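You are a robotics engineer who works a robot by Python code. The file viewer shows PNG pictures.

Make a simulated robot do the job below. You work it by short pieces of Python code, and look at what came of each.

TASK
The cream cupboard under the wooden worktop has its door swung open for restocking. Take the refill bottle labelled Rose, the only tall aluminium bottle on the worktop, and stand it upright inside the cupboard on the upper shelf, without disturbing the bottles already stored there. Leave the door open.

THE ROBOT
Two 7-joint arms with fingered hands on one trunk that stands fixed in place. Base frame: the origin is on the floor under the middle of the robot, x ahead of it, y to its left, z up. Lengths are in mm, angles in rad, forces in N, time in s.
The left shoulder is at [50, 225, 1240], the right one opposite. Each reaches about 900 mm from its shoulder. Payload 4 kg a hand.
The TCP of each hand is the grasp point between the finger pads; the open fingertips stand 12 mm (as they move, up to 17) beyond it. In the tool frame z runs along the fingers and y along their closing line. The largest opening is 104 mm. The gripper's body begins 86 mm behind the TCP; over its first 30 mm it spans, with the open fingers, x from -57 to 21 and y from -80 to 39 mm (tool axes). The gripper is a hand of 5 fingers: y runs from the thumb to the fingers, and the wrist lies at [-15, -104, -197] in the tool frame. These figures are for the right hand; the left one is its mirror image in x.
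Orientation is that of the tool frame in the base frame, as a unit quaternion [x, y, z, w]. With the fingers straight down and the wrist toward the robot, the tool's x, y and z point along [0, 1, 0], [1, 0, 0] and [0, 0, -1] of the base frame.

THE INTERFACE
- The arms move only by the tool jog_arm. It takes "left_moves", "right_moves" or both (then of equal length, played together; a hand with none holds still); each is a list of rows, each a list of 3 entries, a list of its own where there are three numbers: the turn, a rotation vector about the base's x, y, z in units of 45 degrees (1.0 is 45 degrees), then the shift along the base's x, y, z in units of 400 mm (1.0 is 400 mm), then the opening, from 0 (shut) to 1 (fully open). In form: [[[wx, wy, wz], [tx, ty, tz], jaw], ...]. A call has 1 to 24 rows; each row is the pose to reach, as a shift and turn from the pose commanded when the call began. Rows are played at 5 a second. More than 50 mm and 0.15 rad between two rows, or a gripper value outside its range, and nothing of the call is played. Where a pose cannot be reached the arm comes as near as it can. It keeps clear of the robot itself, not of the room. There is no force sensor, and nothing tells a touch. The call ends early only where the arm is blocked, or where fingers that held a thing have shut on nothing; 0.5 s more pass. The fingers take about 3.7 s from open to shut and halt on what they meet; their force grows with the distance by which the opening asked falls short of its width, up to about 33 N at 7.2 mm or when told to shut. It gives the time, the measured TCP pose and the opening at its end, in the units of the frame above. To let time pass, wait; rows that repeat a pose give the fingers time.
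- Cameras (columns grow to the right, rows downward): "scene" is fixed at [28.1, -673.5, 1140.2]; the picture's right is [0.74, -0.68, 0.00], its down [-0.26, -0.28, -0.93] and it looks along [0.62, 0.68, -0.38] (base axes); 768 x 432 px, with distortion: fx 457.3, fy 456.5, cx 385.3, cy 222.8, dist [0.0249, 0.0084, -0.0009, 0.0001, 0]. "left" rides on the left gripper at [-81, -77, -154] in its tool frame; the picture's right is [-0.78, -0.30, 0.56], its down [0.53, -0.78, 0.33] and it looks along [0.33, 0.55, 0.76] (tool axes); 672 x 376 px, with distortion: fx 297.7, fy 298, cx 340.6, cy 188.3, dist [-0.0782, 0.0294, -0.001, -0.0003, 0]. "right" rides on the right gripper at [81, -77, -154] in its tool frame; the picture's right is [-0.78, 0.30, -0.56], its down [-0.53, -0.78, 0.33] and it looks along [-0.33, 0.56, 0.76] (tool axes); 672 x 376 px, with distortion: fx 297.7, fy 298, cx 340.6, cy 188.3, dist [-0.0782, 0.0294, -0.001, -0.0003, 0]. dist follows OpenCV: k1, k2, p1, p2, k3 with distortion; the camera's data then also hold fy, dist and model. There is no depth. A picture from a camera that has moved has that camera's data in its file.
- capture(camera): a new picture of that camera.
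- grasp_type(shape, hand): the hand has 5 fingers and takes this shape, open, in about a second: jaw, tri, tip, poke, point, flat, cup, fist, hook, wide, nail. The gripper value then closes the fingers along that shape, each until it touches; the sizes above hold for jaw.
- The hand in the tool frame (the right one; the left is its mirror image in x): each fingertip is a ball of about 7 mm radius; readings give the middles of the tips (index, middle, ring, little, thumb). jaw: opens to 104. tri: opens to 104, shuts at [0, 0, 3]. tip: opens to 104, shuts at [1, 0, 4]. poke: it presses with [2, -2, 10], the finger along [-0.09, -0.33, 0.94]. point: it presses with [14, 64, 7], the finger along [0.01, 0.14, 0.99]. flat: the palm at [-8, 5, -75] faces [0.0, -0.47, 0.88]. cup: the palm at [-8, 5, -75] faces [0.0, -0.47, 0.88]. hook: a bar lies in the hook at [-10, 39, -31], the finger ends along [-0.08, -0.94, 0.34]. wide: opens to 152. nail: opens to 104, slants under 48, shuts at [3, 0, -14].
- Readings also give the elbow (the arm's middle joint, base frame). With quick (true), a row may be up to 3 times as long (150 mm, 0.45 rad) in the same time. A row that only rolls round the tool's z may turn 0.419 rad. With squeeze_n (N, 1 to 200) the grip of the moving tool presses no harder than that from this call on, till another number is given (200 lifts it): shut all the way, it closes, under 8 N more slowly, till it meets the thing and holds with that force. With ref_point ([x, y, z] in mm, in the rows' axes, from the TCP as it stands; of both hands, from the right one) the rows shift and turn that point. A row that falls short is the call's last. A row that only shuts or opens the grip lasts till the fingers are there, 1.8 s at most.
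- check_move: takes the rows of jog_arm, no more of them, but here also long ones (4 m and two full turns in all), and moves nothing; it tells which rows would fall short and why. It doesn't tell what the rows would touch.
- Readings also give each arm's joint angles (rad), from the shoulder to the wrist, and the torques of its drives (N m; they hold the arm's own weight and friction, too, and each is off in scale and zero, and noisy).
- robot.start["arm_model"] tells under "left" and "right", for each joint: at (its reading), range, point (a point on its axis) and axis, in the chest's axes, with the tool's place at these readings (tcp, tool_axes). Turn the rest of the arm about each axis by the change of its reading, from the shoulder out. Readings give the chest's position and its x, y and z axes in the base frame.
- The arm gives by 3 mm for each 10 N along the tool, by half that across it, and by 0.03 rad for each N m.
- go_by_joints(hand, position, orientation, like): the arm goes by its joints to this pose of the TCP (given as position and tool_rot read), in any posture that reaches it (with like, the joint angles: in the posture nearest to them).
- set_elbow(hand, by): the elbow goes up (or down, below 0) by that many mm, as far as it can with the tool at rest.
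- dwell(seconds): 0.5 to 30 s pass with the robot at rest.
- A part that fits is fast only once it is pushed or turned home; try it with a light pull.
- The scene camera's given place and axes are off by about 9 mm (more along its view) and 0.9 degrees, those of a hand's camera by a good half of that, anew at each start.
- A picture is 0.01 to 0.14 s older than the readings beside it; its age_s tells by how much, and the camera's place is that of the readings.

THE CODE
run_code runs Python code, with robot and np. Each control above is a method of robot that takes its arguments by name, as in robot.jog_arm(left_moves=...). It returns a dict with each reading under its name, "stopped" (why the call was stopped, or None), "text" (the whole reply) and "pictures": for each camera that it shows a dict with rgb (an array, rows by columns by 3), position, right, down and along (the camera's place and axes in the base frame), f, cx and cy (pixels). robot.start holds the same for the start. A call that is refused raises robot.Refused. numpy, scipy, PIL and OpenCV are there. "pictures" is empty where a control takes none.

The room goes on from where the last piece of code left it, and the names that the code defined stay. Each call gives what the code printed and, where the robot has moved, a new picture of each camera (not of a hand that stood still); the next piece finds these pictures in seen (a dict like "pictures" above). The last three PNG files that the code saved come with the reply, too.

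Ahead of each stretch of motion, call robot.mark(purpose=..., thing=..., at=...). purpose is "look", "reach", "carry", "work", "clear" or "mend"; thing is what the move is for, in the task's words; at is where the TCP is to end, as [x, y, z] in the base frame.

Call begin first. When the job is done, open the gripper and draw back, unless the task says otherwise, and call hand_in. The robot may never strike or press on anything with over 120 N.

Request:
begin()

```text
The code runs in /workdir/runs/start0.
time_s: 0.0
left_position: [635.3, 75.8, 997.8]
left_tool_rot: [0.707, 0.707, 0.0, 0.0]
left_finger_gap: 103.6
left_shape: jaw
left_fingertips: [[-5.3, 58.2, 3.1], [11.3, 59.0, 4.2], [28.1, 59.8, 0.4], [42.9, 57.0, -18.9], [-0.2, -59.0, 1.4]]
left_joint angles: [0.97, 0.319, -0.834, 1.607, 0.45, -1.599, 0.796]
left_joint torques: [26.84, 0.42, 4.44, 6.97, -0.46, 0.45, 0.03]
left_elbow: [336.6, 317.5, 1062.6]
right_position: [333.5, -204.3, 710.0]
right_tool_rot: [0.732, 0.681, 0.0, 0.0]
right_finger_gap: 103.7
right_shape: jaw
right_fingertips: [[5.5, 57.9, 3.3], [-10.9, 58.8, 3.5], [-28.1, 58.6, -0.1], [-42.7, 56.7, -19.3], [-0.3, -59.0, 2.5]]
right_joint angles: [-0.461, 0.3, -0.248, 2.087, -0.157, -0.983, 0.525]
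right_joint torques: [1.12, 2.03, 0.5, 6.94, -0.39, 0.77, 0.05]
right_elbow: [-82.3, -323.7, 930.2]
chest position: [-0.5, 1.0, 1239.6]
chest axes: [[1.0, 0.0, 0.0], [0.0, 1.0, 0.0], [0.0, 0.0, 1.0]]
at 0 s; pictures: scene, right, left
```

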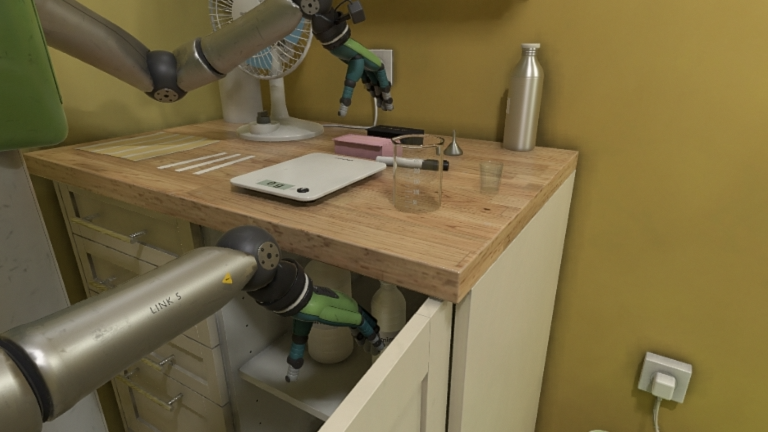

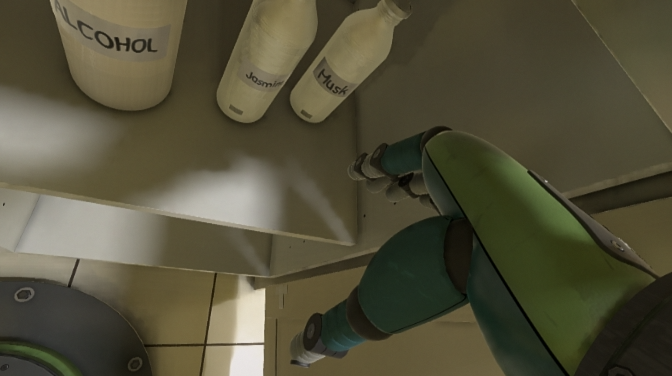

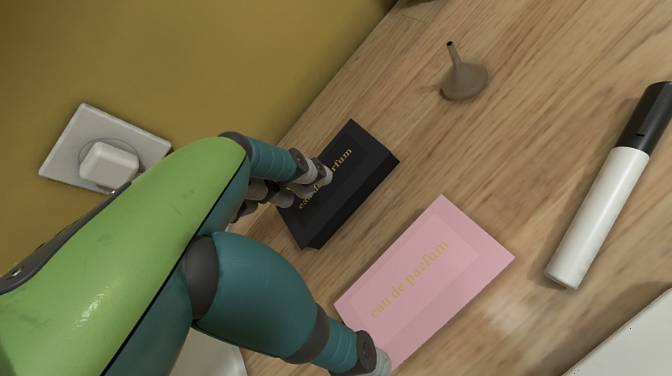

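```python
import numpy as np, cv2, json
from PIL import Image
S=robot.start
print(S.keys())
for k,p in S['pictures'].items():
    print(k,{a:b for a,b in p.items() if a!='rgb'})
print(json.dumps(S['arm_model'],default=lambda o:np.array(o).tolist()))
P0=S['pictures']
for k,p in P0.items():
    Image.fromarray(p['rgb']).resize((p['rgb'].shape[1]*2,p['rgb'].shape[0]*2),Image.LANCZOS).save(f'{k}0.png')
```

```text
dict_keys(['stopped', 'text', 'time_s', 'left_position', 'left_tool_rot', 'left_finger_gap', 'left_shape', 'left_fingertips', 'left_joint angles', 'left_joint torques', 'left_elbow', 'right_position', 'right_tool_rot', 'right_finger_gap', 'right_shape', 'right_fingertips', 'right_joint angles', 'right_joint torques', 'right_elbow', 'chest position', 'chest axes', 'pictures', 'arm_model'])
scene {'position': array([  28.1, -673.5, 1140.2]), 'right': array([ 0.7377, -0.6751,  0.    ]), 'down': array([-0.2552, -0.2789, -0.9258]), 'along': array([ 0.625,  0.683, -0.378]), 'f': 457.3, 'cx': 385.3, 'cy': 222.8, 'fy': 456.5, 'dist': array([ 0.0249,  0.0084, -0.0009,  0.0001,  0.    ]), 'model': 'radial', 'age_s': 0.064}
right {'position': array([ 261.3, -117.4,  864.7]), 'right': array([ 0.2401, -0.795 ,  0.5571]), 'down': array([-0.8134, -0.478 , -0.3316]), 'along': array([ 0.5299, -0.3734, -0.7614]), 'f': 297.7, 'cx': 340.6, 'cy': 188.3, 'fy': 298.0, 'dist': array([-0.0782,  0.0294, -0.001 , -0.0003,  0.    ]), 'model': 'radial', 'age_s': 0.027}
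left {'position': array([ 558.3,   -4.5, 1154.1]), 'right': array([-0.2965, -0.7762, -0.5564]), 'down': array([-0.7779,  0.5343, -0.3309]), 'along': array([ 0.5542,  0.3347, -0.7622]), 'f': 297.7, 'cx': 340.6, 'cy': 188.3, 'fy': 298.0, 'dist': array([-0.0782,  0.0294, -0.001 , -0.0003,  0.    ]), 'model': 'radial', 'age_s': 0.014}
{"left": {"at": [0.9697, 0.31905, -0.83374, 1.60727, 0.45117, -1.59837, 0.79622], "range": [[-1.15192, 2.96706], [-0.40143, 2.56563], [-2.56563, 2.56563], [0.03491, 2.51327], [-2.86234, 2.86234], [-2.00713, 2.00713], [-3.00197, 3.00197]], "point": [[50.0, 155.0, 0.0], [50.0, 225.0, 0.0], [132.2, 257.9, -56.4], [335.5, 320.7, -179.5], [408.9, 251.1, -143.2], [530.7, 90.9, -43.9], [563.8, 90.9, -87.9]], "axis": [[0.0, -1.0, 0.0], [0.5655, 0.0, 0.8247], [-0.7831, -0.3137, 0.537], [-0.2448, -0.6382, -0.7299], [-0.5427, 0.714, -0.4423], [-0.5706, -0.6999, -0.4297], [-0.6011, -0.0005, 0.7991]], "slides": [false, false, false, false, false, false, false], "tcp": [635.0, 75.9, -241.3], "tool_axes": [[-0.0009, 1.0, 0.0], [1.0, 0.0009, -0.0008], [-0.0008, 0.0, -1.0]]}, "right": {"at": [-0.46129, 0.30107, -0.24749, 2.08689, -0.15743, -0.98262, 0.52465], "range": [[-1.15192, 2.96706], [-0.40143, 2.56563], [-2.56563, 2.56563], [0.03491, 2.51327], [-2.86234, 2.86234], [-2.00713, 2.00713], [-3.00197, 3.00197]], "point": [[50.0, -155.0, 0.0], [50.0, -225.0, 0.0], [5.4, -256.1, -89.8], [-82.1, -324.1, -309.3], [17.7, -290.0, -330.1], [227.9, -211.5, -332.3], [260.9, -213.9, -376.2]], "axis": [[0.0, -1.0, 0.0], [-0.8955, 0.0, 0.4451], [-0.4251, -0.2965, -0.8552], [0.3474, -0.9259, 0.1483], [0.9367, 0.3499, -0.0098], [0.3364, -0.8922, 0.3015], [0.6002, -0.0436, -0.7987]], "slides": [false, false, false, false, false, false, false], "tcp": [333.2, -204.1, -529.5],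 "tool_axes": [[0.0723, 0.9974, -0.0001], [0.9974, -0.0723, -0.0001], [-0.0001, -0.0001, -1.0]]}}
at 0 s; pictures: scene0.png, right0.png, left0.png
```

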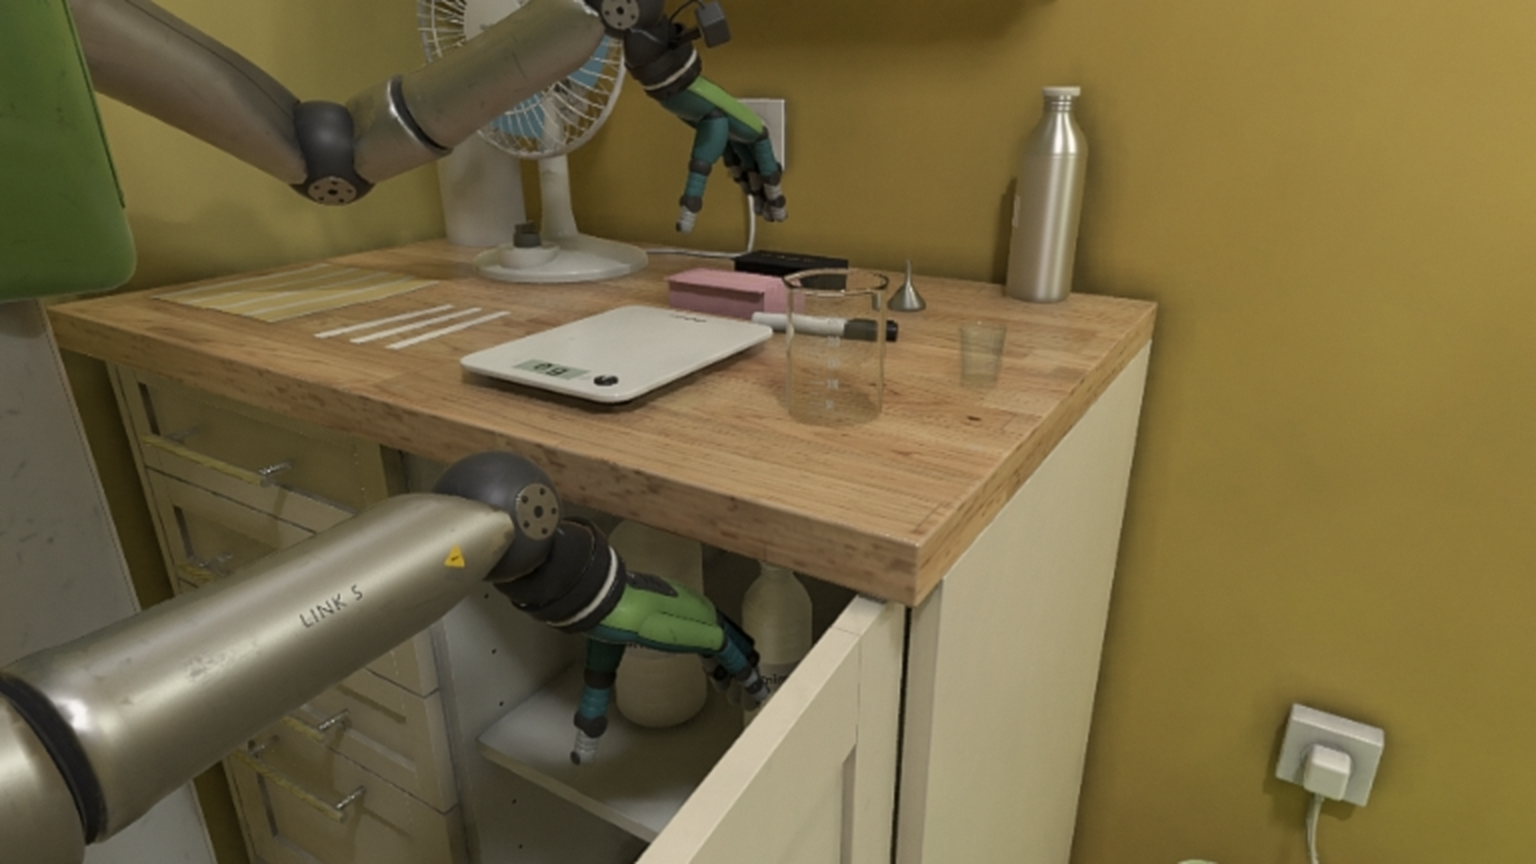

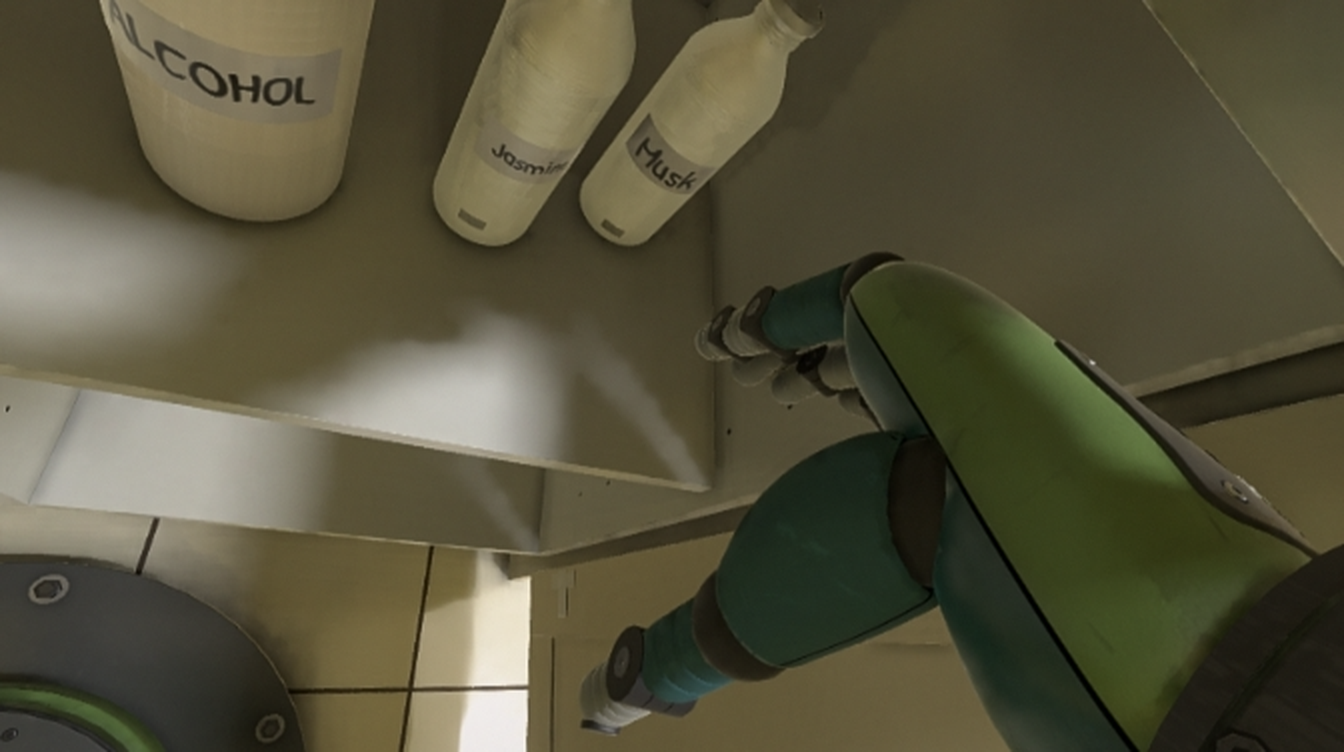

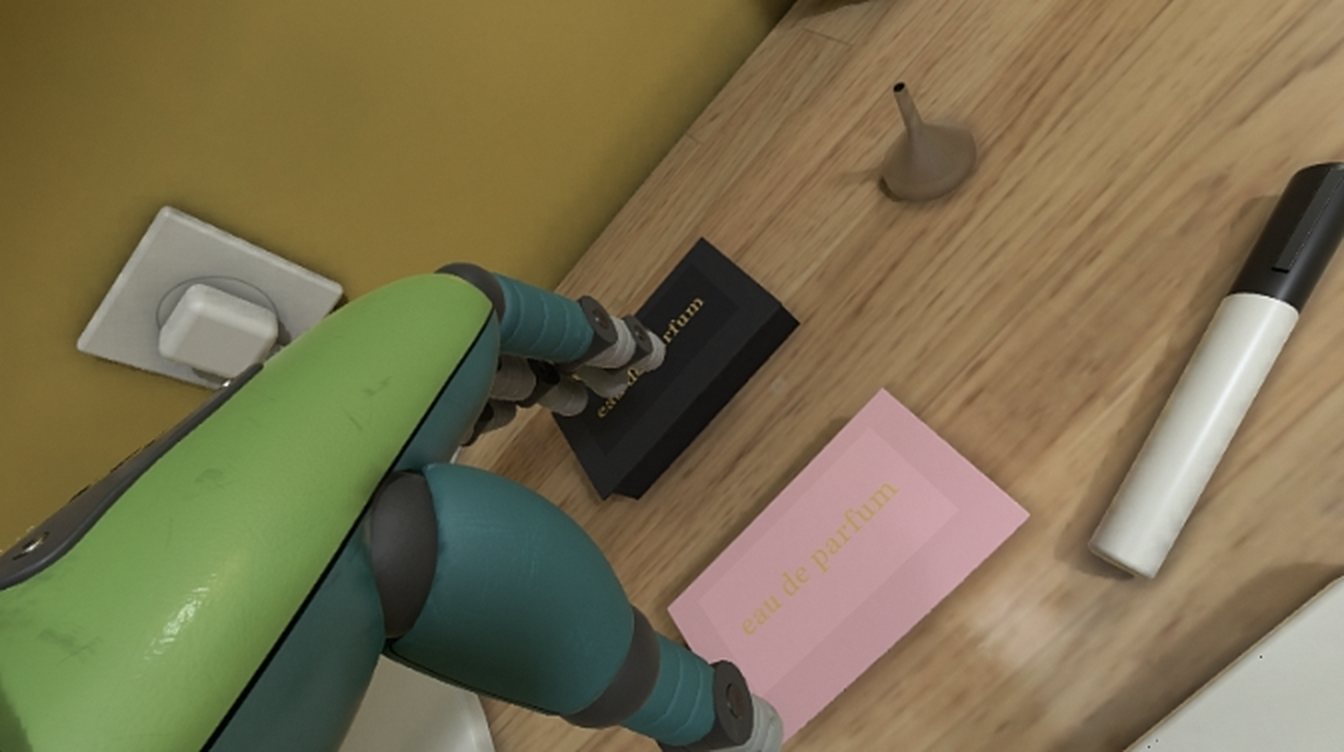

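```python
from scipy.spatial.transform import Rotation as Rot
np.set_printoptions(precision=1,suppress=True,linewidth=150)
def K(p): return np.array([[p['f'],0,p['cx']],[0,p['fy'],p['cy']],[0,0,1.]])
def Rc(p): return np.stack([p['right'],p['down'],p['along']],1)
def ray(p,u,v):
    x=cv2.undistortPoints(np.array([[[u,v]]],float),K(p),np.array(p['dist'],float))[0,0]
    d=Rc(p)@np.array([x[0],x[1],1.]); return np.array(p['position'],float),d/np.linalg.norm(d)
def onplane(p,u,v,val,ax=2):
    o,d=ray(p,u,v); return o+d*(val-o[ax])/d[ax]
def proj(p,X):
    X=np.atleast_2d(np.array(X,float)); c=(X-p['position'])@Rc(p)
    return cv2.projectPoints(c,np.zeros(3),np.zeros(3),K(p),np.array(p['dist'],float))[0][:,0]
def tri(obs):
    A=np.zeros((3,3));b=np.zeros(3);rs=[ray(*o) for o in obs]
    for o,d in rs:
        M=np.eye(3)-np.outer(d,d);A+=M;b+=M@o
    X=np.linalg.solve(A,b)
    return X,[round(float(np.linalg.norm(np.cross(X-o,d))),1) for o,d in rs]
def crop(p,x0,y0,x1,y1,s,name,gain=1.0,grid=True):
    im=p['rgb'][y0:y1,x0:x1].astype(float)
    im=255*(np.clip(im/255,0,1))**(1/gain)
    im=cv2.resize(im.astype(np.uint8),None,fx=s,fy=s,interpolation=cv2.INTER_CUBIC)
    if grid:
        st=20 if s<8 else 10
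        for x in range((x0//st+1)*st,x1,st):
            X=int((x-x0+.5)*s);cv2.line(im,(X,0),(X,8),(255,0,0),1);cv2.putText(im,str(x),(X-12,20),0,.4,(255,255,255),1)
        for y in range((y0//st+1)*st,y1,st):
            Y=int((y-y0+.5)*s);cv2.line(im,(0,Y),(8,Y),(255,0,0),1);cv2.putText(im,str(y),(10,Y+4),0,.4,(255,255,255),1)
    Image.fromarray(im).save(name)
sc,ri,le=P0['scene'],P0['right'],P0['left']
h=lambda u,v:((u+.5)/2-.5,(v+.5)/2-.5)
print('funnel tip',tri([(sc,*h(909,260)),(le,*h(899,87))]))
print('funnel base',tri([(sc,*h(907,305)),(le,*h(928,160))]))
print('pen end',tri([(sc,*h(754,319)),(le,*h(1122,560))]))
print('black box top fr right',tri([(sc,*h(806,268)),(le,*h(799,322))]))
print('black box top back right',tri([(sc,*h(848,260)),(le,*h(702,237))]))
print('outlet top right',tri([(sc,*h(785,99)),(le,*h(165,206))]))
crop(sc,470,30,600,170,7,'a.png')
crop(sc,320,110,520,220,6,'b.png')
crop(sc,190,220,480,432,4,'c.png',1.6)
```

```text
funnel tip (array([772.5, -64.1, 955.1]), [7.0, 7.0])
funnel base (array([770.4, -64.4, 907.7]), [8.8, 8.8])
pen end (array([580.7, -28.5, 922.8]), [11.6, 11.6])
black box top fr right (array([707.1,  24.1, 944.7]), [7.8, 7.8])
black box top back right (array([795.7,  47.7, 936.2]), [10.1, 10.1])
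outlet top right (array([ 970.4,  333.4, 1098.9]), [6.9, 6.9])
at 0 s; pictures: a.png, b.png, c.png
```

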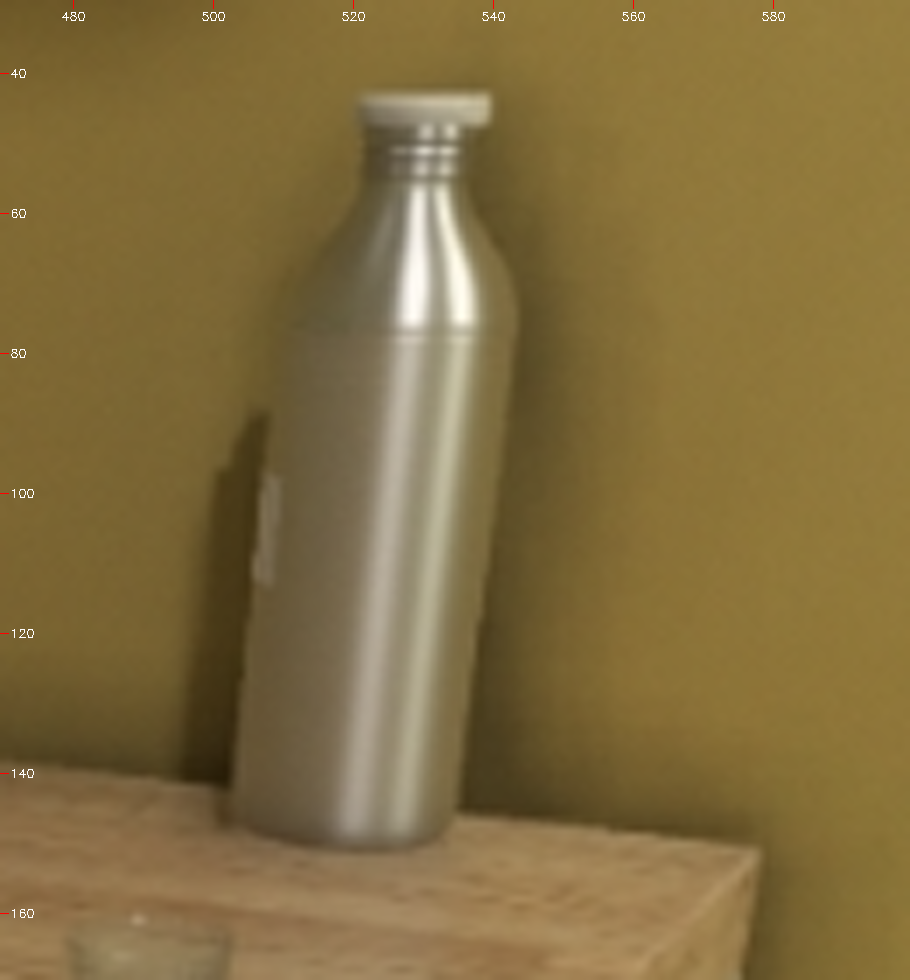

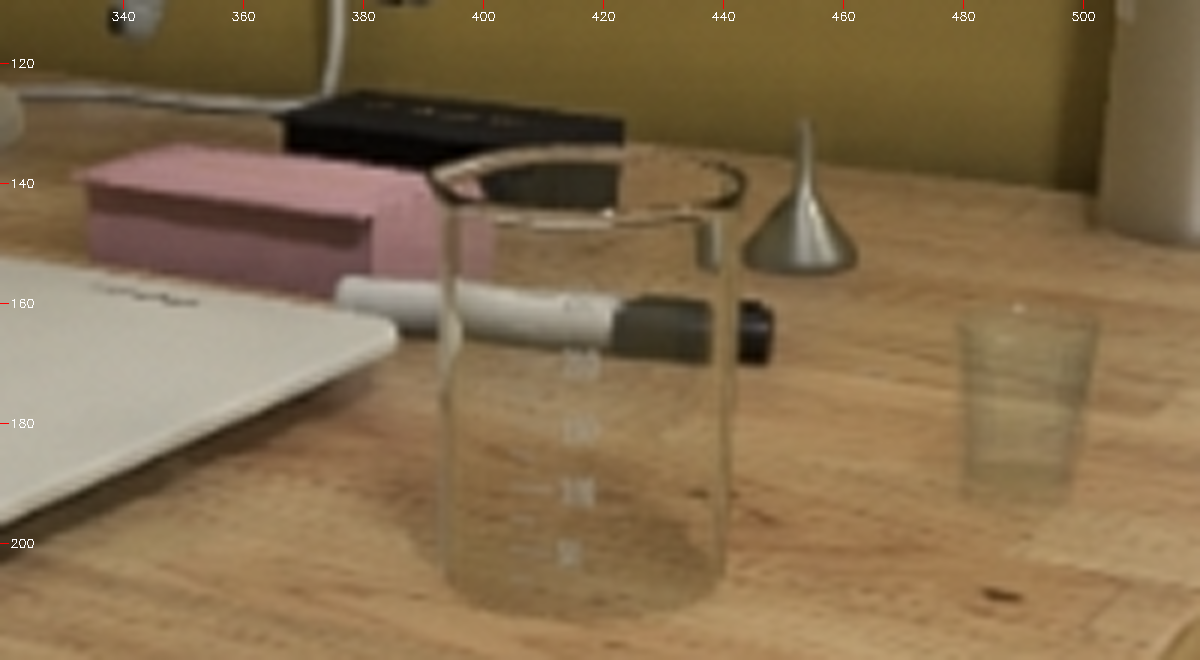

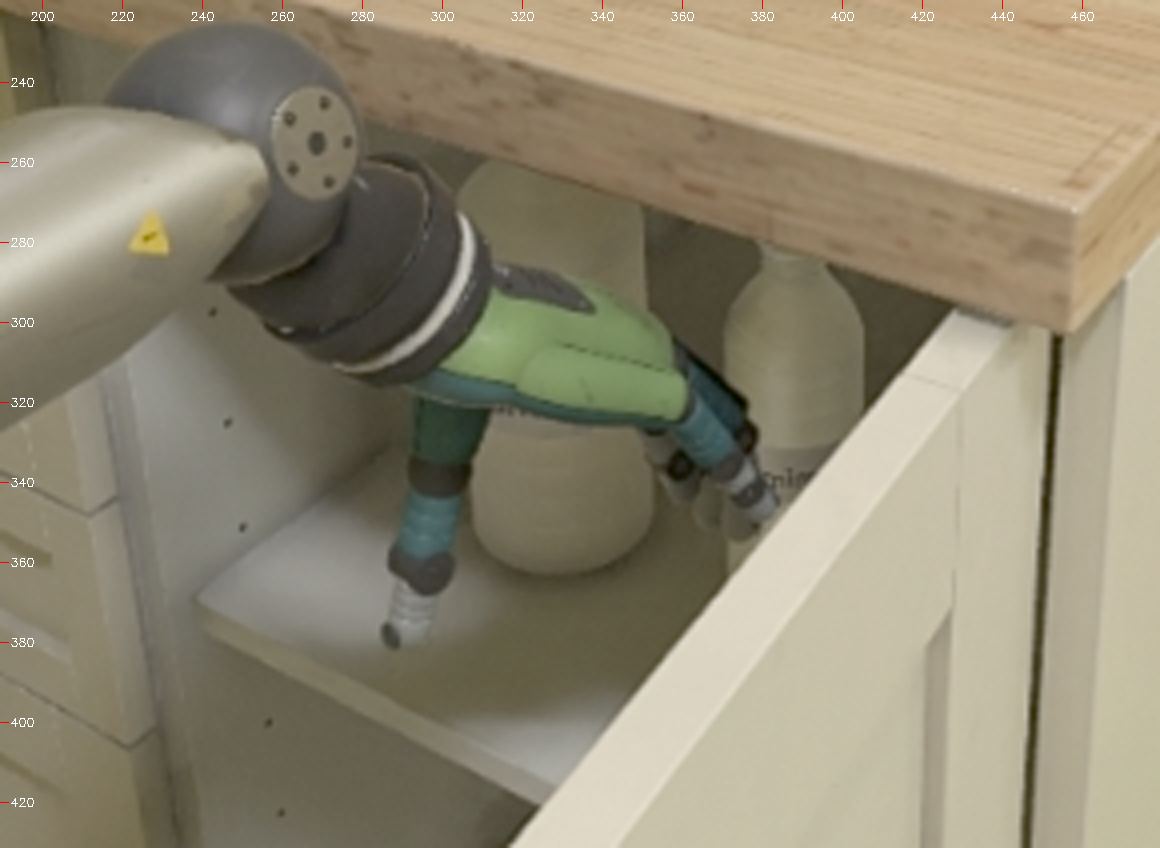

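```python
def tipsW(S,hand):
    R=Rot.from_quat(S[hand+'_tool_rot']).as_matrix()
    return np.array(S[hand+'_fingertips'])@R.T+np.array(S[hand+'_position'])
def crop2(p,x0,y0,x1,y1,s,name,gain=1.0,pts=None):
    crop(p,x0,y0,x1,y1,s,name,gain)
    im=np.array(Image.open(name))
    if pts is not None:
        for i,(u,v) in enumerate(pts):
            c=(int((u-x0+.5)*s),int((v-y0+.5)*s))
            cv2.circle(im,c,3,(255,0,0),-1);cv2.putText(im,str(i),(c[0]+4,c[1]-4),0,.45,(255,255,0),1)
    Image.fromarray(im).save(name)
print(proj(sc,tipsW(S,'left')),proj(sc,tipsW(S,'right')))
crop2(sc,320,60,420,130,12,'a.png',1.4,proj(sc,tipsW(S,'left')))
crop2(sc,275,320,395,395,10,'b.png',1.6,proj(sc,tipsW(S,'right')))
crop2(ri,270,130,470,376,4,'c.png',1.6,proj(ri,tipsW(S,'right')))
print(proj(ri,tipsW(S,'right')),proj(le,tipsW(S,'left')))
```

```text
[[380.  109.4]
 [375.1 109.1]
 [370.3 106.4]
 [364.8  96.8]
 [334.2 114.2]] [[353.5 336.5]
 [360.1 341.5]
 [366.6 345.2]
 [371.3 339.7]
 [286.8 369.8]]
[[355.8 171.2]
 [372.2 182.3]
 [391.5 192.9]
 [422.7 197.1]
 [306.5 338. ]] [[327.7 171.7]
 [311.8 183.4]
 [292.5 192.6]
 [261.4 197.8]
 [378.1 338.7]]
at 0 s; pictures: a.png, b.png, c.png
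```

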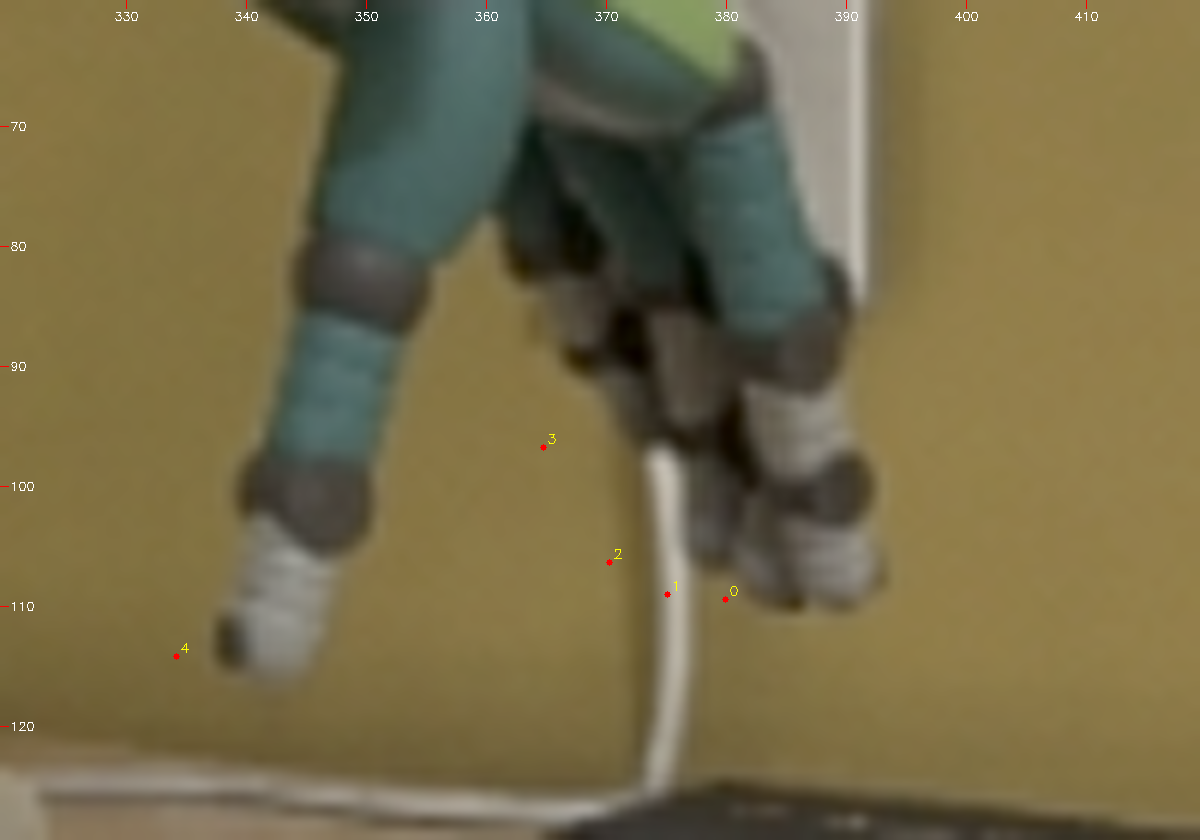

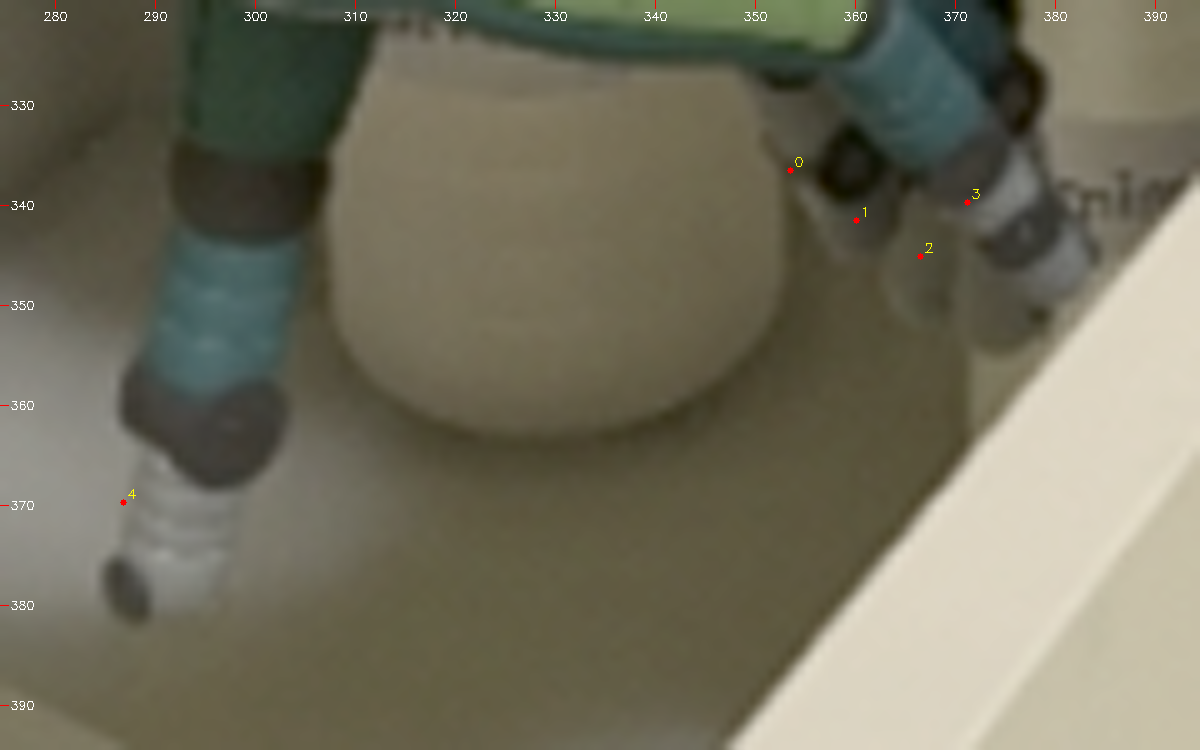

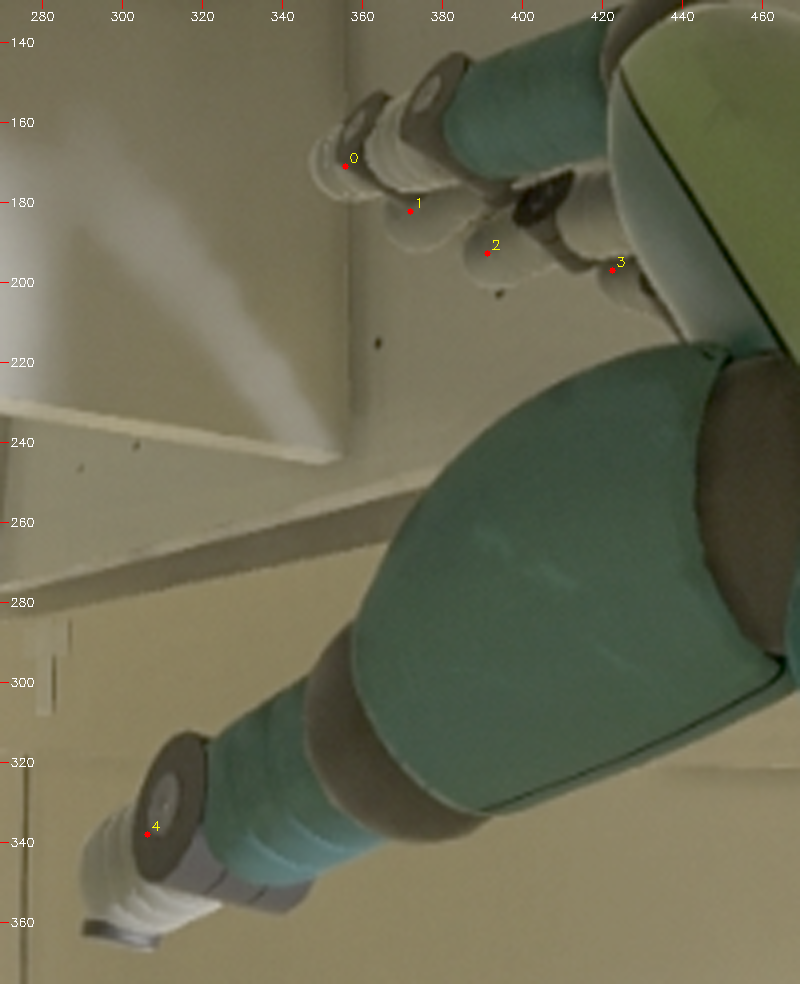

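```python
crop2(ri,0,150,380,330,4,'a.png',1.5)
crop2(ri,30,0,430,140,4,'b.png',1.6)
crop2(sc,0,100,260,330,5,'c.png',1.4)
```

```text
at 0 s; pictures: a.png, b.png, c.png
```

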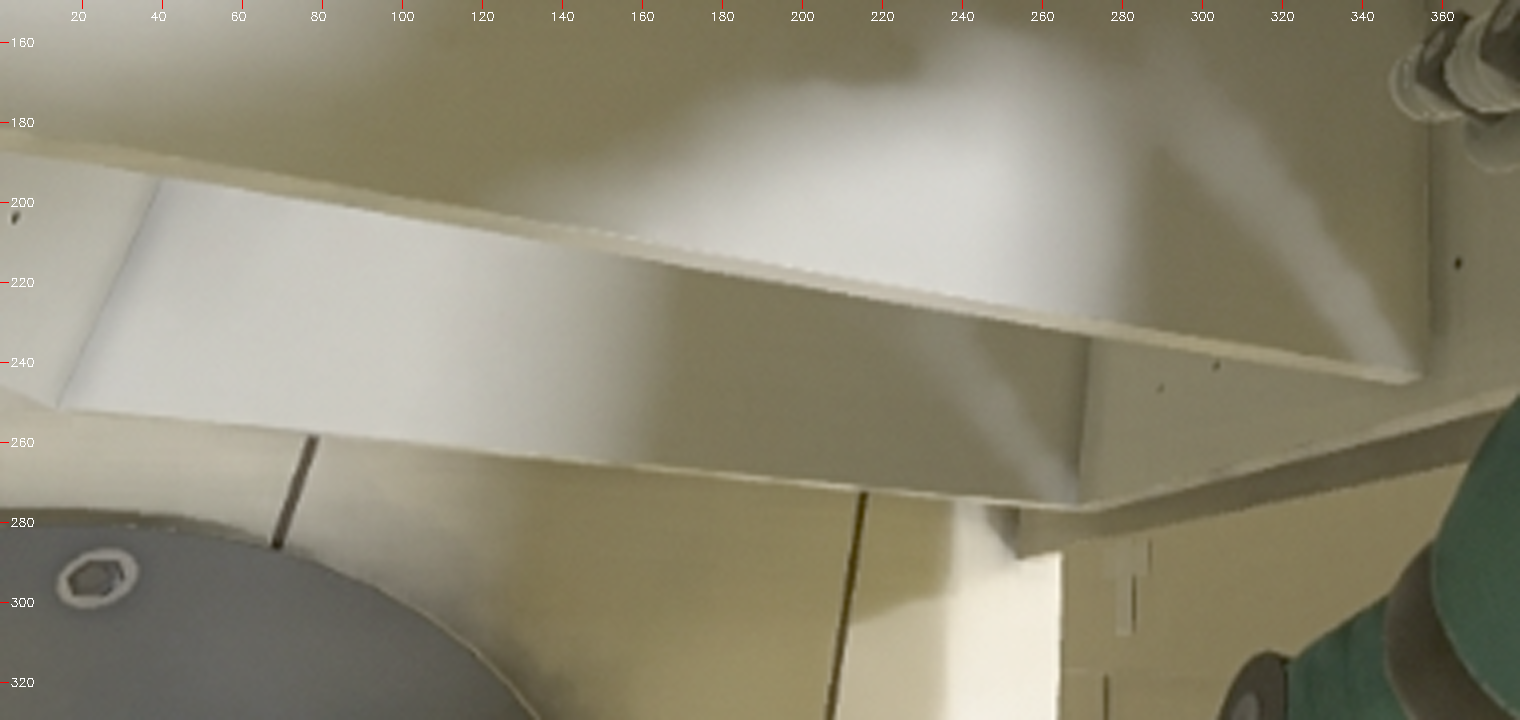

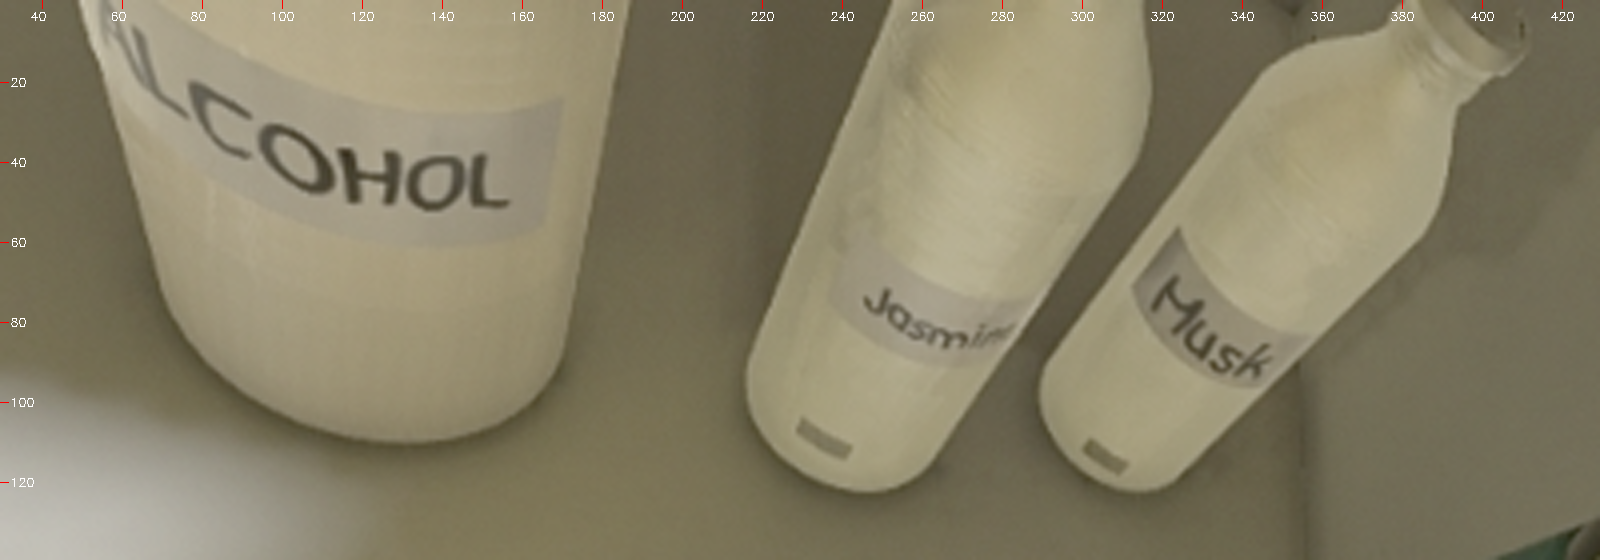

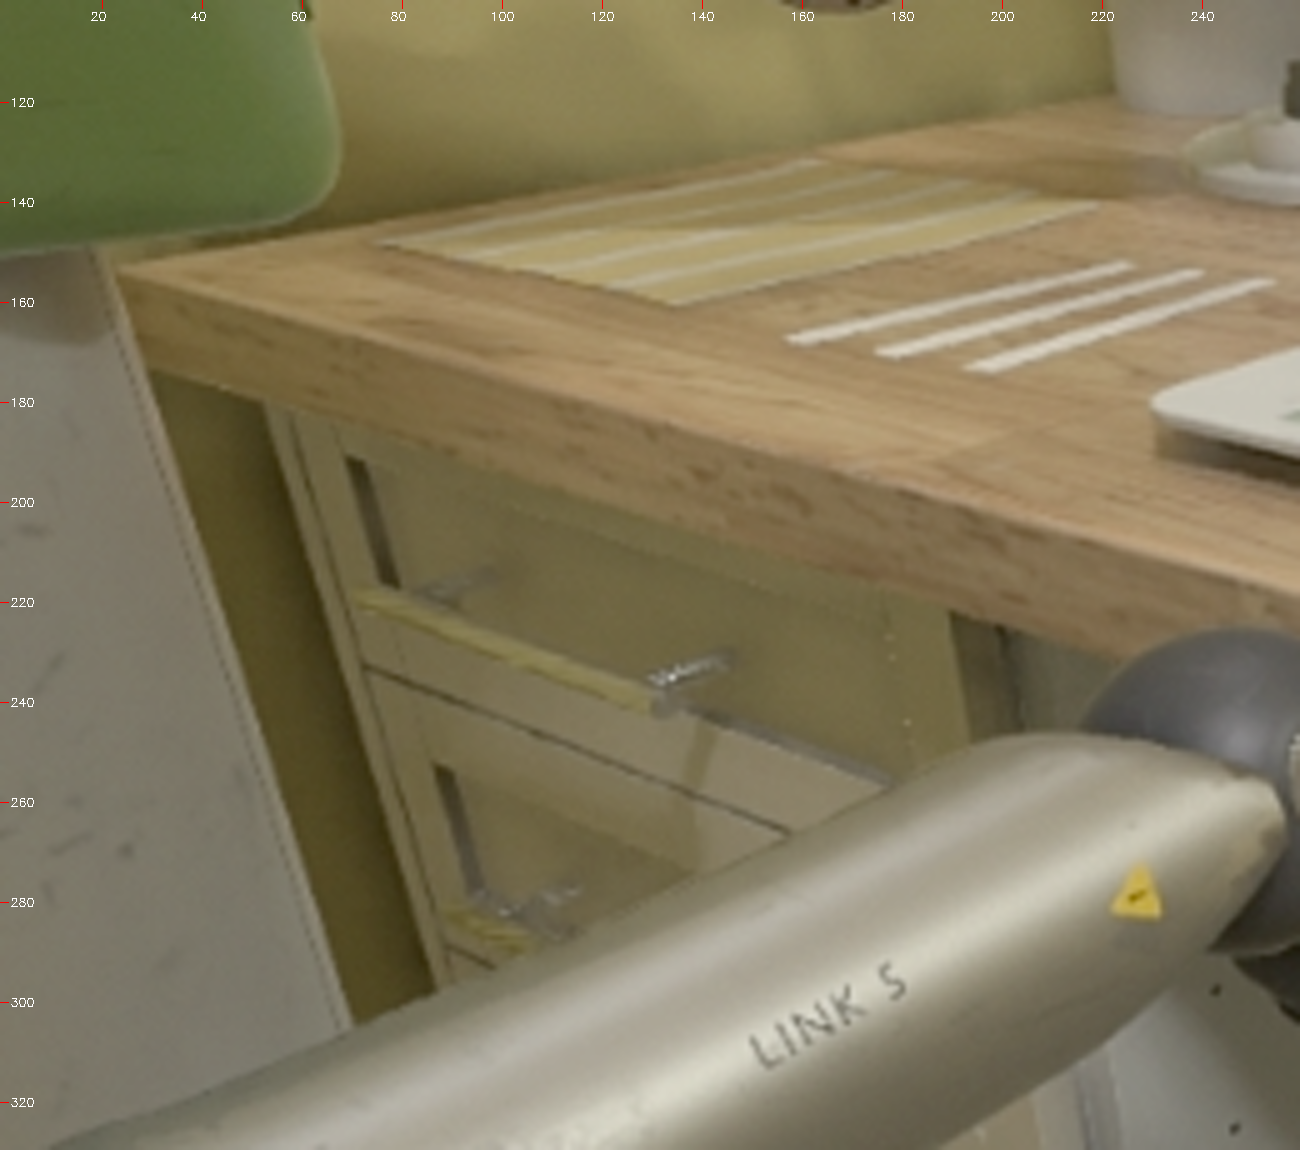

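```python
from scipy.optimize import least_squares
def adj(p,d):
    # d: rot (deg, camera axes), shift (mm, camera axes)
    R=Rc(p); U,_,Vt=np.linalg.svd(R); R=U@Vt
    R2=R@Rot.from_rotvec(np.radians(d[:3])).as_matrix()
    q=dict(p); q['right'],q['down'],q['along']=R2.T; q['position']=np.array(p['position'])+R@d[3:]
    return q
names=dict(th=0,af=350,ab=900,br=-370,bl=560,H=900,Hb=860,a_s=400,zs=520,sr=-340,sl=100,zb=100,ac=390)
def linedist(p,u,v,P,D):
    o,d=ray(p,u,v); n=np.cross(P-o,D); n/=np.linalg.norm(n); return (n@d)*p['f']
tl=tipsW(S,'left');trr=tipsW(S,'right')
pairs=[((453.7,129.5),h(899,87)),((381,145.5),h(1029,515)),((348,133.5),h(668,608)),((400.5,139.5),h(885,388)),
       ((423.5,129.5),h(702,237)),((366,128.5),h(603,500)),((392,49.5),h(165,206)),((391.5,85),h(343,286))]
def resid(x,verbose=False):
    cs,cr,cl=adj(sc,x[:6]),adj(ri,x[6:12]),adj(le,x[12:18])
    g=dict(zip(names,x[18:])); t=np.radians(g['th'])
    A=np.array([np.cos(t),np.sin(t),0]);B=np.array([-np.sin(t),np.cos(t),0]);Z=np.array([0,0,1.])
    W=lambda a,b,z:a*A+b*B+z*Z
    r={}
    r['prior']=np.r_[x[:3]/.6,x[3:6]/[5,5,10],x[6:9]/.35,x[9:12]/3.5,x[12:15]/.35,x[15:18]/3.5]
    r['tl']=(proj(cs,tl)-[(389.3,106.8),(384.3,107),(379,103.5),(373.5,93.5),(342.5,113)]).ravel()/1.2
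    r['tr']=(proj(cs,trr)-[(359.8,341),(367,347.5),(374.5,350.5),(379.5,345.5),(292.5,376)]).ravel()/1.5
    r['trr']=(proj(cr,trr[:3])-[(356,171),(373.5,183.5),(393.5,193.5)]).ravel()/2
    r['tll']=(proj(cl,tl[:3])-[h(649,350),h(612,380),h(570,400)]).ravel()/2
    r['corn']=(proj(cs,[W(g['af'],g['bl'],g['H']),W(g['af'],g['br'],g['H']),W(g['ab'],g['br'],g['H']),W(g['af'],g['bl'],g['Hb']),W(g['af'],g['br'],g['Hb']),W(g['a_s'],g['sl'],g['zs'])])-[(23,154),(458.3,272),(578.3,150.5),(29.5,173.3),(457.2,302.7),(238.5,369)]).ravel()
    r['cornr']=(proj(cr,[W(g['a_s'],g['sr'],g['zs']),W(g['ac'],g['sr'],g['zb']),W(g['ac'],g['sl'],g['zb'])])-[(356,243),(269,275.5),(14,250)]).ravel()
    L=[]
    for p,pts,P,D in [(cs,[(500,141.7),(470,138.5)],W(g['ab'],0,g['H']),B),(cs,[(222,119)],W(0,g['bl'],g['H']),A),
        (cs,[(328,415)],W(g['a_s'],0,g['zs']),B),(cs,[(285,332)],W(0,g['sl'],g['zs']),A),
        (cr,[(0,181.5),(140,206),(270,228.5)],W(g['a_s'],0,g['zs']),B),(cr,[(356,110)],W(0,g['sr'],g['zs']),A),
        (cr,[(39,195)],W(0,g['sl'],g['zb']),A),(cr,[(271.5,234)],W(0,g['sr'],g['zb']),A),
        (cl,[h(798,0),h(557,287)],W(g['ab'],0,g['H']),B)]:
        L+=[linedist(p,*q,P,D) for q in pts]
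    r['lines']=np.array(L)
    V=[]
    for p,q1,q2,D in [(cs,(453.5,304),(446.3,431),Z),(cs,h(1152,342),h(1073,863),Z),(cs,(52,180),(86.5,297),Z),(cr,h(431,548),h(405,750),A),(cr,h(290,691),h(527,688),B)]:
        o,d=ray(p,*q1);V.append(linedist(p,*q2,o+d*800,D))
    r['van']=np.array(V)
    T=[]
    for a,b in pairs:
        X,_=tri([(cs,*a),(cl,*b)]);
        o,d=ray(cl,*b);T.append(linedist(cs,*a,o,d))
        if verbose:print(X,_)
    r['pairs']=np.array(T)
    Xf=onplane(cl,*h(928,160),g['H']);r['fun']=(proj(cs,Xf)[0]-(453,152.3))/1.0
    if verbose:
        for k in r:print(k,r[k])
        print({k:round(v,1) for k,v in g.items()})
    return np.concatenate(list(r.values()))
x0=np.r_[np.zeros(18),list(names.values())]
sol=least_squares(resid,x0,x_scale='jac',diff_step=None,jac='3-point')
resid(sol.x,True);print(sol.x[:18].round(2))
print(np.sqrt(np.diag(np.linalg.inv(sol.jac.T@sol.jac))))
```

```text
[756.4 -55.6 960.3] [1.4, 1.4]
[601.2  -7.5 942.2] [1.2, 1.2]
[625.3 124.4 942.1] [0.8, 0.8]
[663.4   8.3 941.2] [3.8, 3.8]
[775.3  47.1 942.7] [0.6, 0.6]
[683.1 138.9 943.5] [1.9, 1.9]
[ 840.4  223.4 1102.7] [0.7, 0.7]
[ 835.9  219.3 1020.7] [1.0, 1.0]
prior [-0.3 -1.6 -0.4 -0.4 -0.9  2.  -0.   0.  -0.7 -0.2 -0.1  0.6 -0.6  0.4 -0.5  0.8 -1.5  3.3]
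tl [-0.1  0.9 -0.1  0.4  0.3  1.1  0.2  1.2 -0.  -0.2]
tr [ 1.   0.1  0.7 -0.7  0.2 -0.1  0.1 -0.3  0.2 -0.4]
trr [ 0.4  0.3 -0.1 -0.3 -0.4  0.1]
tll [-1.   1.2 -0.1 -0.3  0.3 -0.5]
corn [ 0.2  0.3  0.4 -0.6  0.4 -0.5 -0.3 -0.6 -0.6  0.3 -1.  -0.5]
cornr [ 0.9  0.2 -0.5 -0.5  0.   0.3]
lines [-0.4 -0.5 -0.7 -0.4 -1.2 -0.2 -0.3  0.1  1.4 -0.2 -0.7  0.3  0.1]
van [ 0.5  1.5 -0.1  1.5 -0.8]
pairs [ 1.3 -1.2  0.7 -3.7  0.6 -1.6  0.6  0.7]
fun [1.2 0.4]
{'th': np.float64(16.7), 'af': np.float64(241.7), 'ab': np.float64(862.7), 'br': np.float64(-485.7), 'bl': np.float64(451.1), 'H': np.float64(911.6), 'Hb': np.float64(873.7), 'a_s': np.float64(317.0), 'zs': np.float64(521.9), 'sr': np.float64(-445.8), 'sl': np.float64(-3.4), 'zb': np.float64(177.6), 'ac': np.float64(306.4)}
[-0.2 -1.  -0.2 -2.  -4.6 19.6 -0.   0.  -0.2 -0.6 -0.4  2.  -0.2  0.2 -0.2  2.8 -5.3 11.5]
[ 0.1  0.2  0.1  2.6  2.3  2.7  0.3  0.2  0.3  1.4  1.3  2.8  0.3  0.3  0.2  1.4  1.4  2.4  0.2  4.3  4.   2.2 14.9  1.9  2.6  3.   5.7  4.7  6.1
 15.3  4.7]
at 0 s; pictures: none, as the robot has not moved
```

```python
pairs.pop(3)
_res=resid
def resid2(x):
    r=_res(x); r[11]*=3.5/6; r[17]*=3.5/6; return r
sol=least_squares(resid2,sol.x,x_scale='jac',jac='3-point');print(sol.x[:18])
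def setup(x):
    global cs,cr,cl,g,A,B,Z,W,toC
    cs,cr,cl=adj(sc,x[:6]),adj(ri,x[6:12]),adj(le,x[12:18])
    g=dict(zip(names,x[18:])); t=np.radians(g['th'])
    A=np.array([np.cos(t),np.sin(t),0]);B=np.array([-np.sin(t),np.cos(t),0]);Z=np.array([0,0,1.])
    W=lambda a,b,z:a*A+b*B+z*Z
    toC=lambda X:np.array(X)@np.stack([A,B,Z],1)
setup(sol.x);print({k:round(float(v),1) for k,v in g.items()})
def circ(p,pts,z):
    Q=np.array([onplane(p,*q,z)[:2] for q in pts])
    s=np.linalg.lstsq(np.c_[2*Q,np.ones(len(Q))],(Q**2).sum(1),rcond=None)[0]
    return np.r_[s[:2],z],np.sqrt(s[2]+s[0]**2+s[1]**2)
def cyl(p,l,r,front,z):
    o,dl=ray(p,*l);_,dr=ray(p,*r)
    al,ar=np.arctan2(dl[1],dl[0]),np.arctan2(dr[1],dr[0]);m=(al+ar)/2;hf=abs(al-ar)/2
    F=onplane(p,*front,z);D=np.linalg.norm((F-o)[:2])/(1-np.sin(hf))
    return np.array([o[0]+D*np.cos(m),o[1]+D*np.sin(m),z]),D*np.sin(hf)
def height(p,C,u,v):
    o,d=ray(p,u,v);return o[2]+d[2]*np.linalg.norm((C-o)[:2])/np.linalg.norm(d[:2])
H=g['H']
Cb,rb=cyl(cs,(503,141),(535.3,141),(519,151.3),H);print('rose',Cb,toC(Cb),rb,'top',height(cs,Cb,530,43)-H,'shoulder',height(cs,Cb,543,75)-H,'neck',height(cs,Cb,536,56)-H)
Ck,rk=cyl(cs,(393,200),(440.5,200),(417,212.5),H);print('beaker',Ck,toC(Ck),rk,height(cs,Ck,417,140)-H)
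Cg,rg=cyl(cs,(480,188),(499,188),(489,195),H);print('glass',Cg,toC(Cg),rg,height(cs,Cg,490,162)-H)
zs=g['zs']
Ca,ra=cyl(cr,(69,68),(173,70),(130,110.5),zs+2);print('alc',Ca,toC(Ca),ra)
print('alc scene',cyl(cs,(307.5,345),(353,345),(330,363.2),zs+2))
Cj,rj=cyl(cr,(221,78),(270,103),(240,122),zs+2);print('jas',Cj,toC(Cj),rj)
Cm,rm=cyl(cr,(298,81),(333,111),(305,121),zs+2);print('musk',Cm,toC(Cm),rm,height(cr,Cm,400,3)-zs)
for q in [(429,297),(443,300),(316.5,431.5),(344,431.5)]:
    X=onplane(cs,*q,g['Hb']-4);print('door',X,toC(X))
print('TCP R',toC(S['right_position']),'L',toC(S['left_position']), 'shoulders',toC([50,-225,1240]),toC([50,225,1240]))
print(toC(trr))
```

```text
[-0.2 -1.  -0.2 -1.3 -4.9 20.7 -0.  -0.1 -0.2 -0.2 -0.5  3.3 -0.   0.1 -0.1  2.1 -4.3 16.4]
{'th': 16.7, 'af': 245.3, 'ab': 864.8, 'br': -484.5, 'bl': 460.0, 'H': 909.8, 'Hb': 871.7, 'a_s': 317.6, 'zs': 521.7, 'sr': -445.4, 'sl': -3.0, 'zb': 176.6, 'ac': 307.2}
rose [ 896.1 -118.3  909.8] [ 824.5 -370.5  909.8] 32.842932156333056 top 207.67896679788714 shoulder 148.57877019125067 neck 183.9105245093083
beaker [ 485.8 -220.9  909.8] [ 402.  -351.   909.8] 34.03663700779101 93.09296701158416
glass [ 607.1 -258.1  909.8] [ 507.6 -421.4  909.8] 14.218163808359058 47.640737444631895
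alc [478.9  17.2 523.7] [ 463.7 -120.9  523.7] 46.81096796447827
alc scene (array([477.5,  14.2, 523.7]), np.float64(47.176659980073545))
jas [ 538.7 -102.   523.7] [ 486.7 -252.3  523.7] 33.322266178231295
musk [ 606.7 -188.8  523.7] [ 527.1 -354.9  523.7] 34.10032431230553 204.1657333360987
door [ 365.7 -361.4  867.7] [ 246.6 -451.1  867.7]
door [ 372.6 -375.8  867.7] [ 249.1 -466.9  867.7]
door [ 169.8 -434.1  867.7] [  38.1 -464.6  867.7]
door [ 184.8 -447.6  867.7] [  48.6 -481.8  867.7]
TCP R [ 260.9 -291.4  710. ] L [ 630.3 -109.7  997.8] shoulders [ -16.7 -229.9 1240. ] [ 112.5  201.2 1240. ]
[[ 316.9 -306.8  706.7]
 [ 312.  -322.5  706.5]
 [ 305.7 -338.5  710.1]
 [ 298.7 -351.5  729.3]
 [ 205.6 -270.7  707.5]]
at 0 s; pictures: none, as the robot has not moved
```

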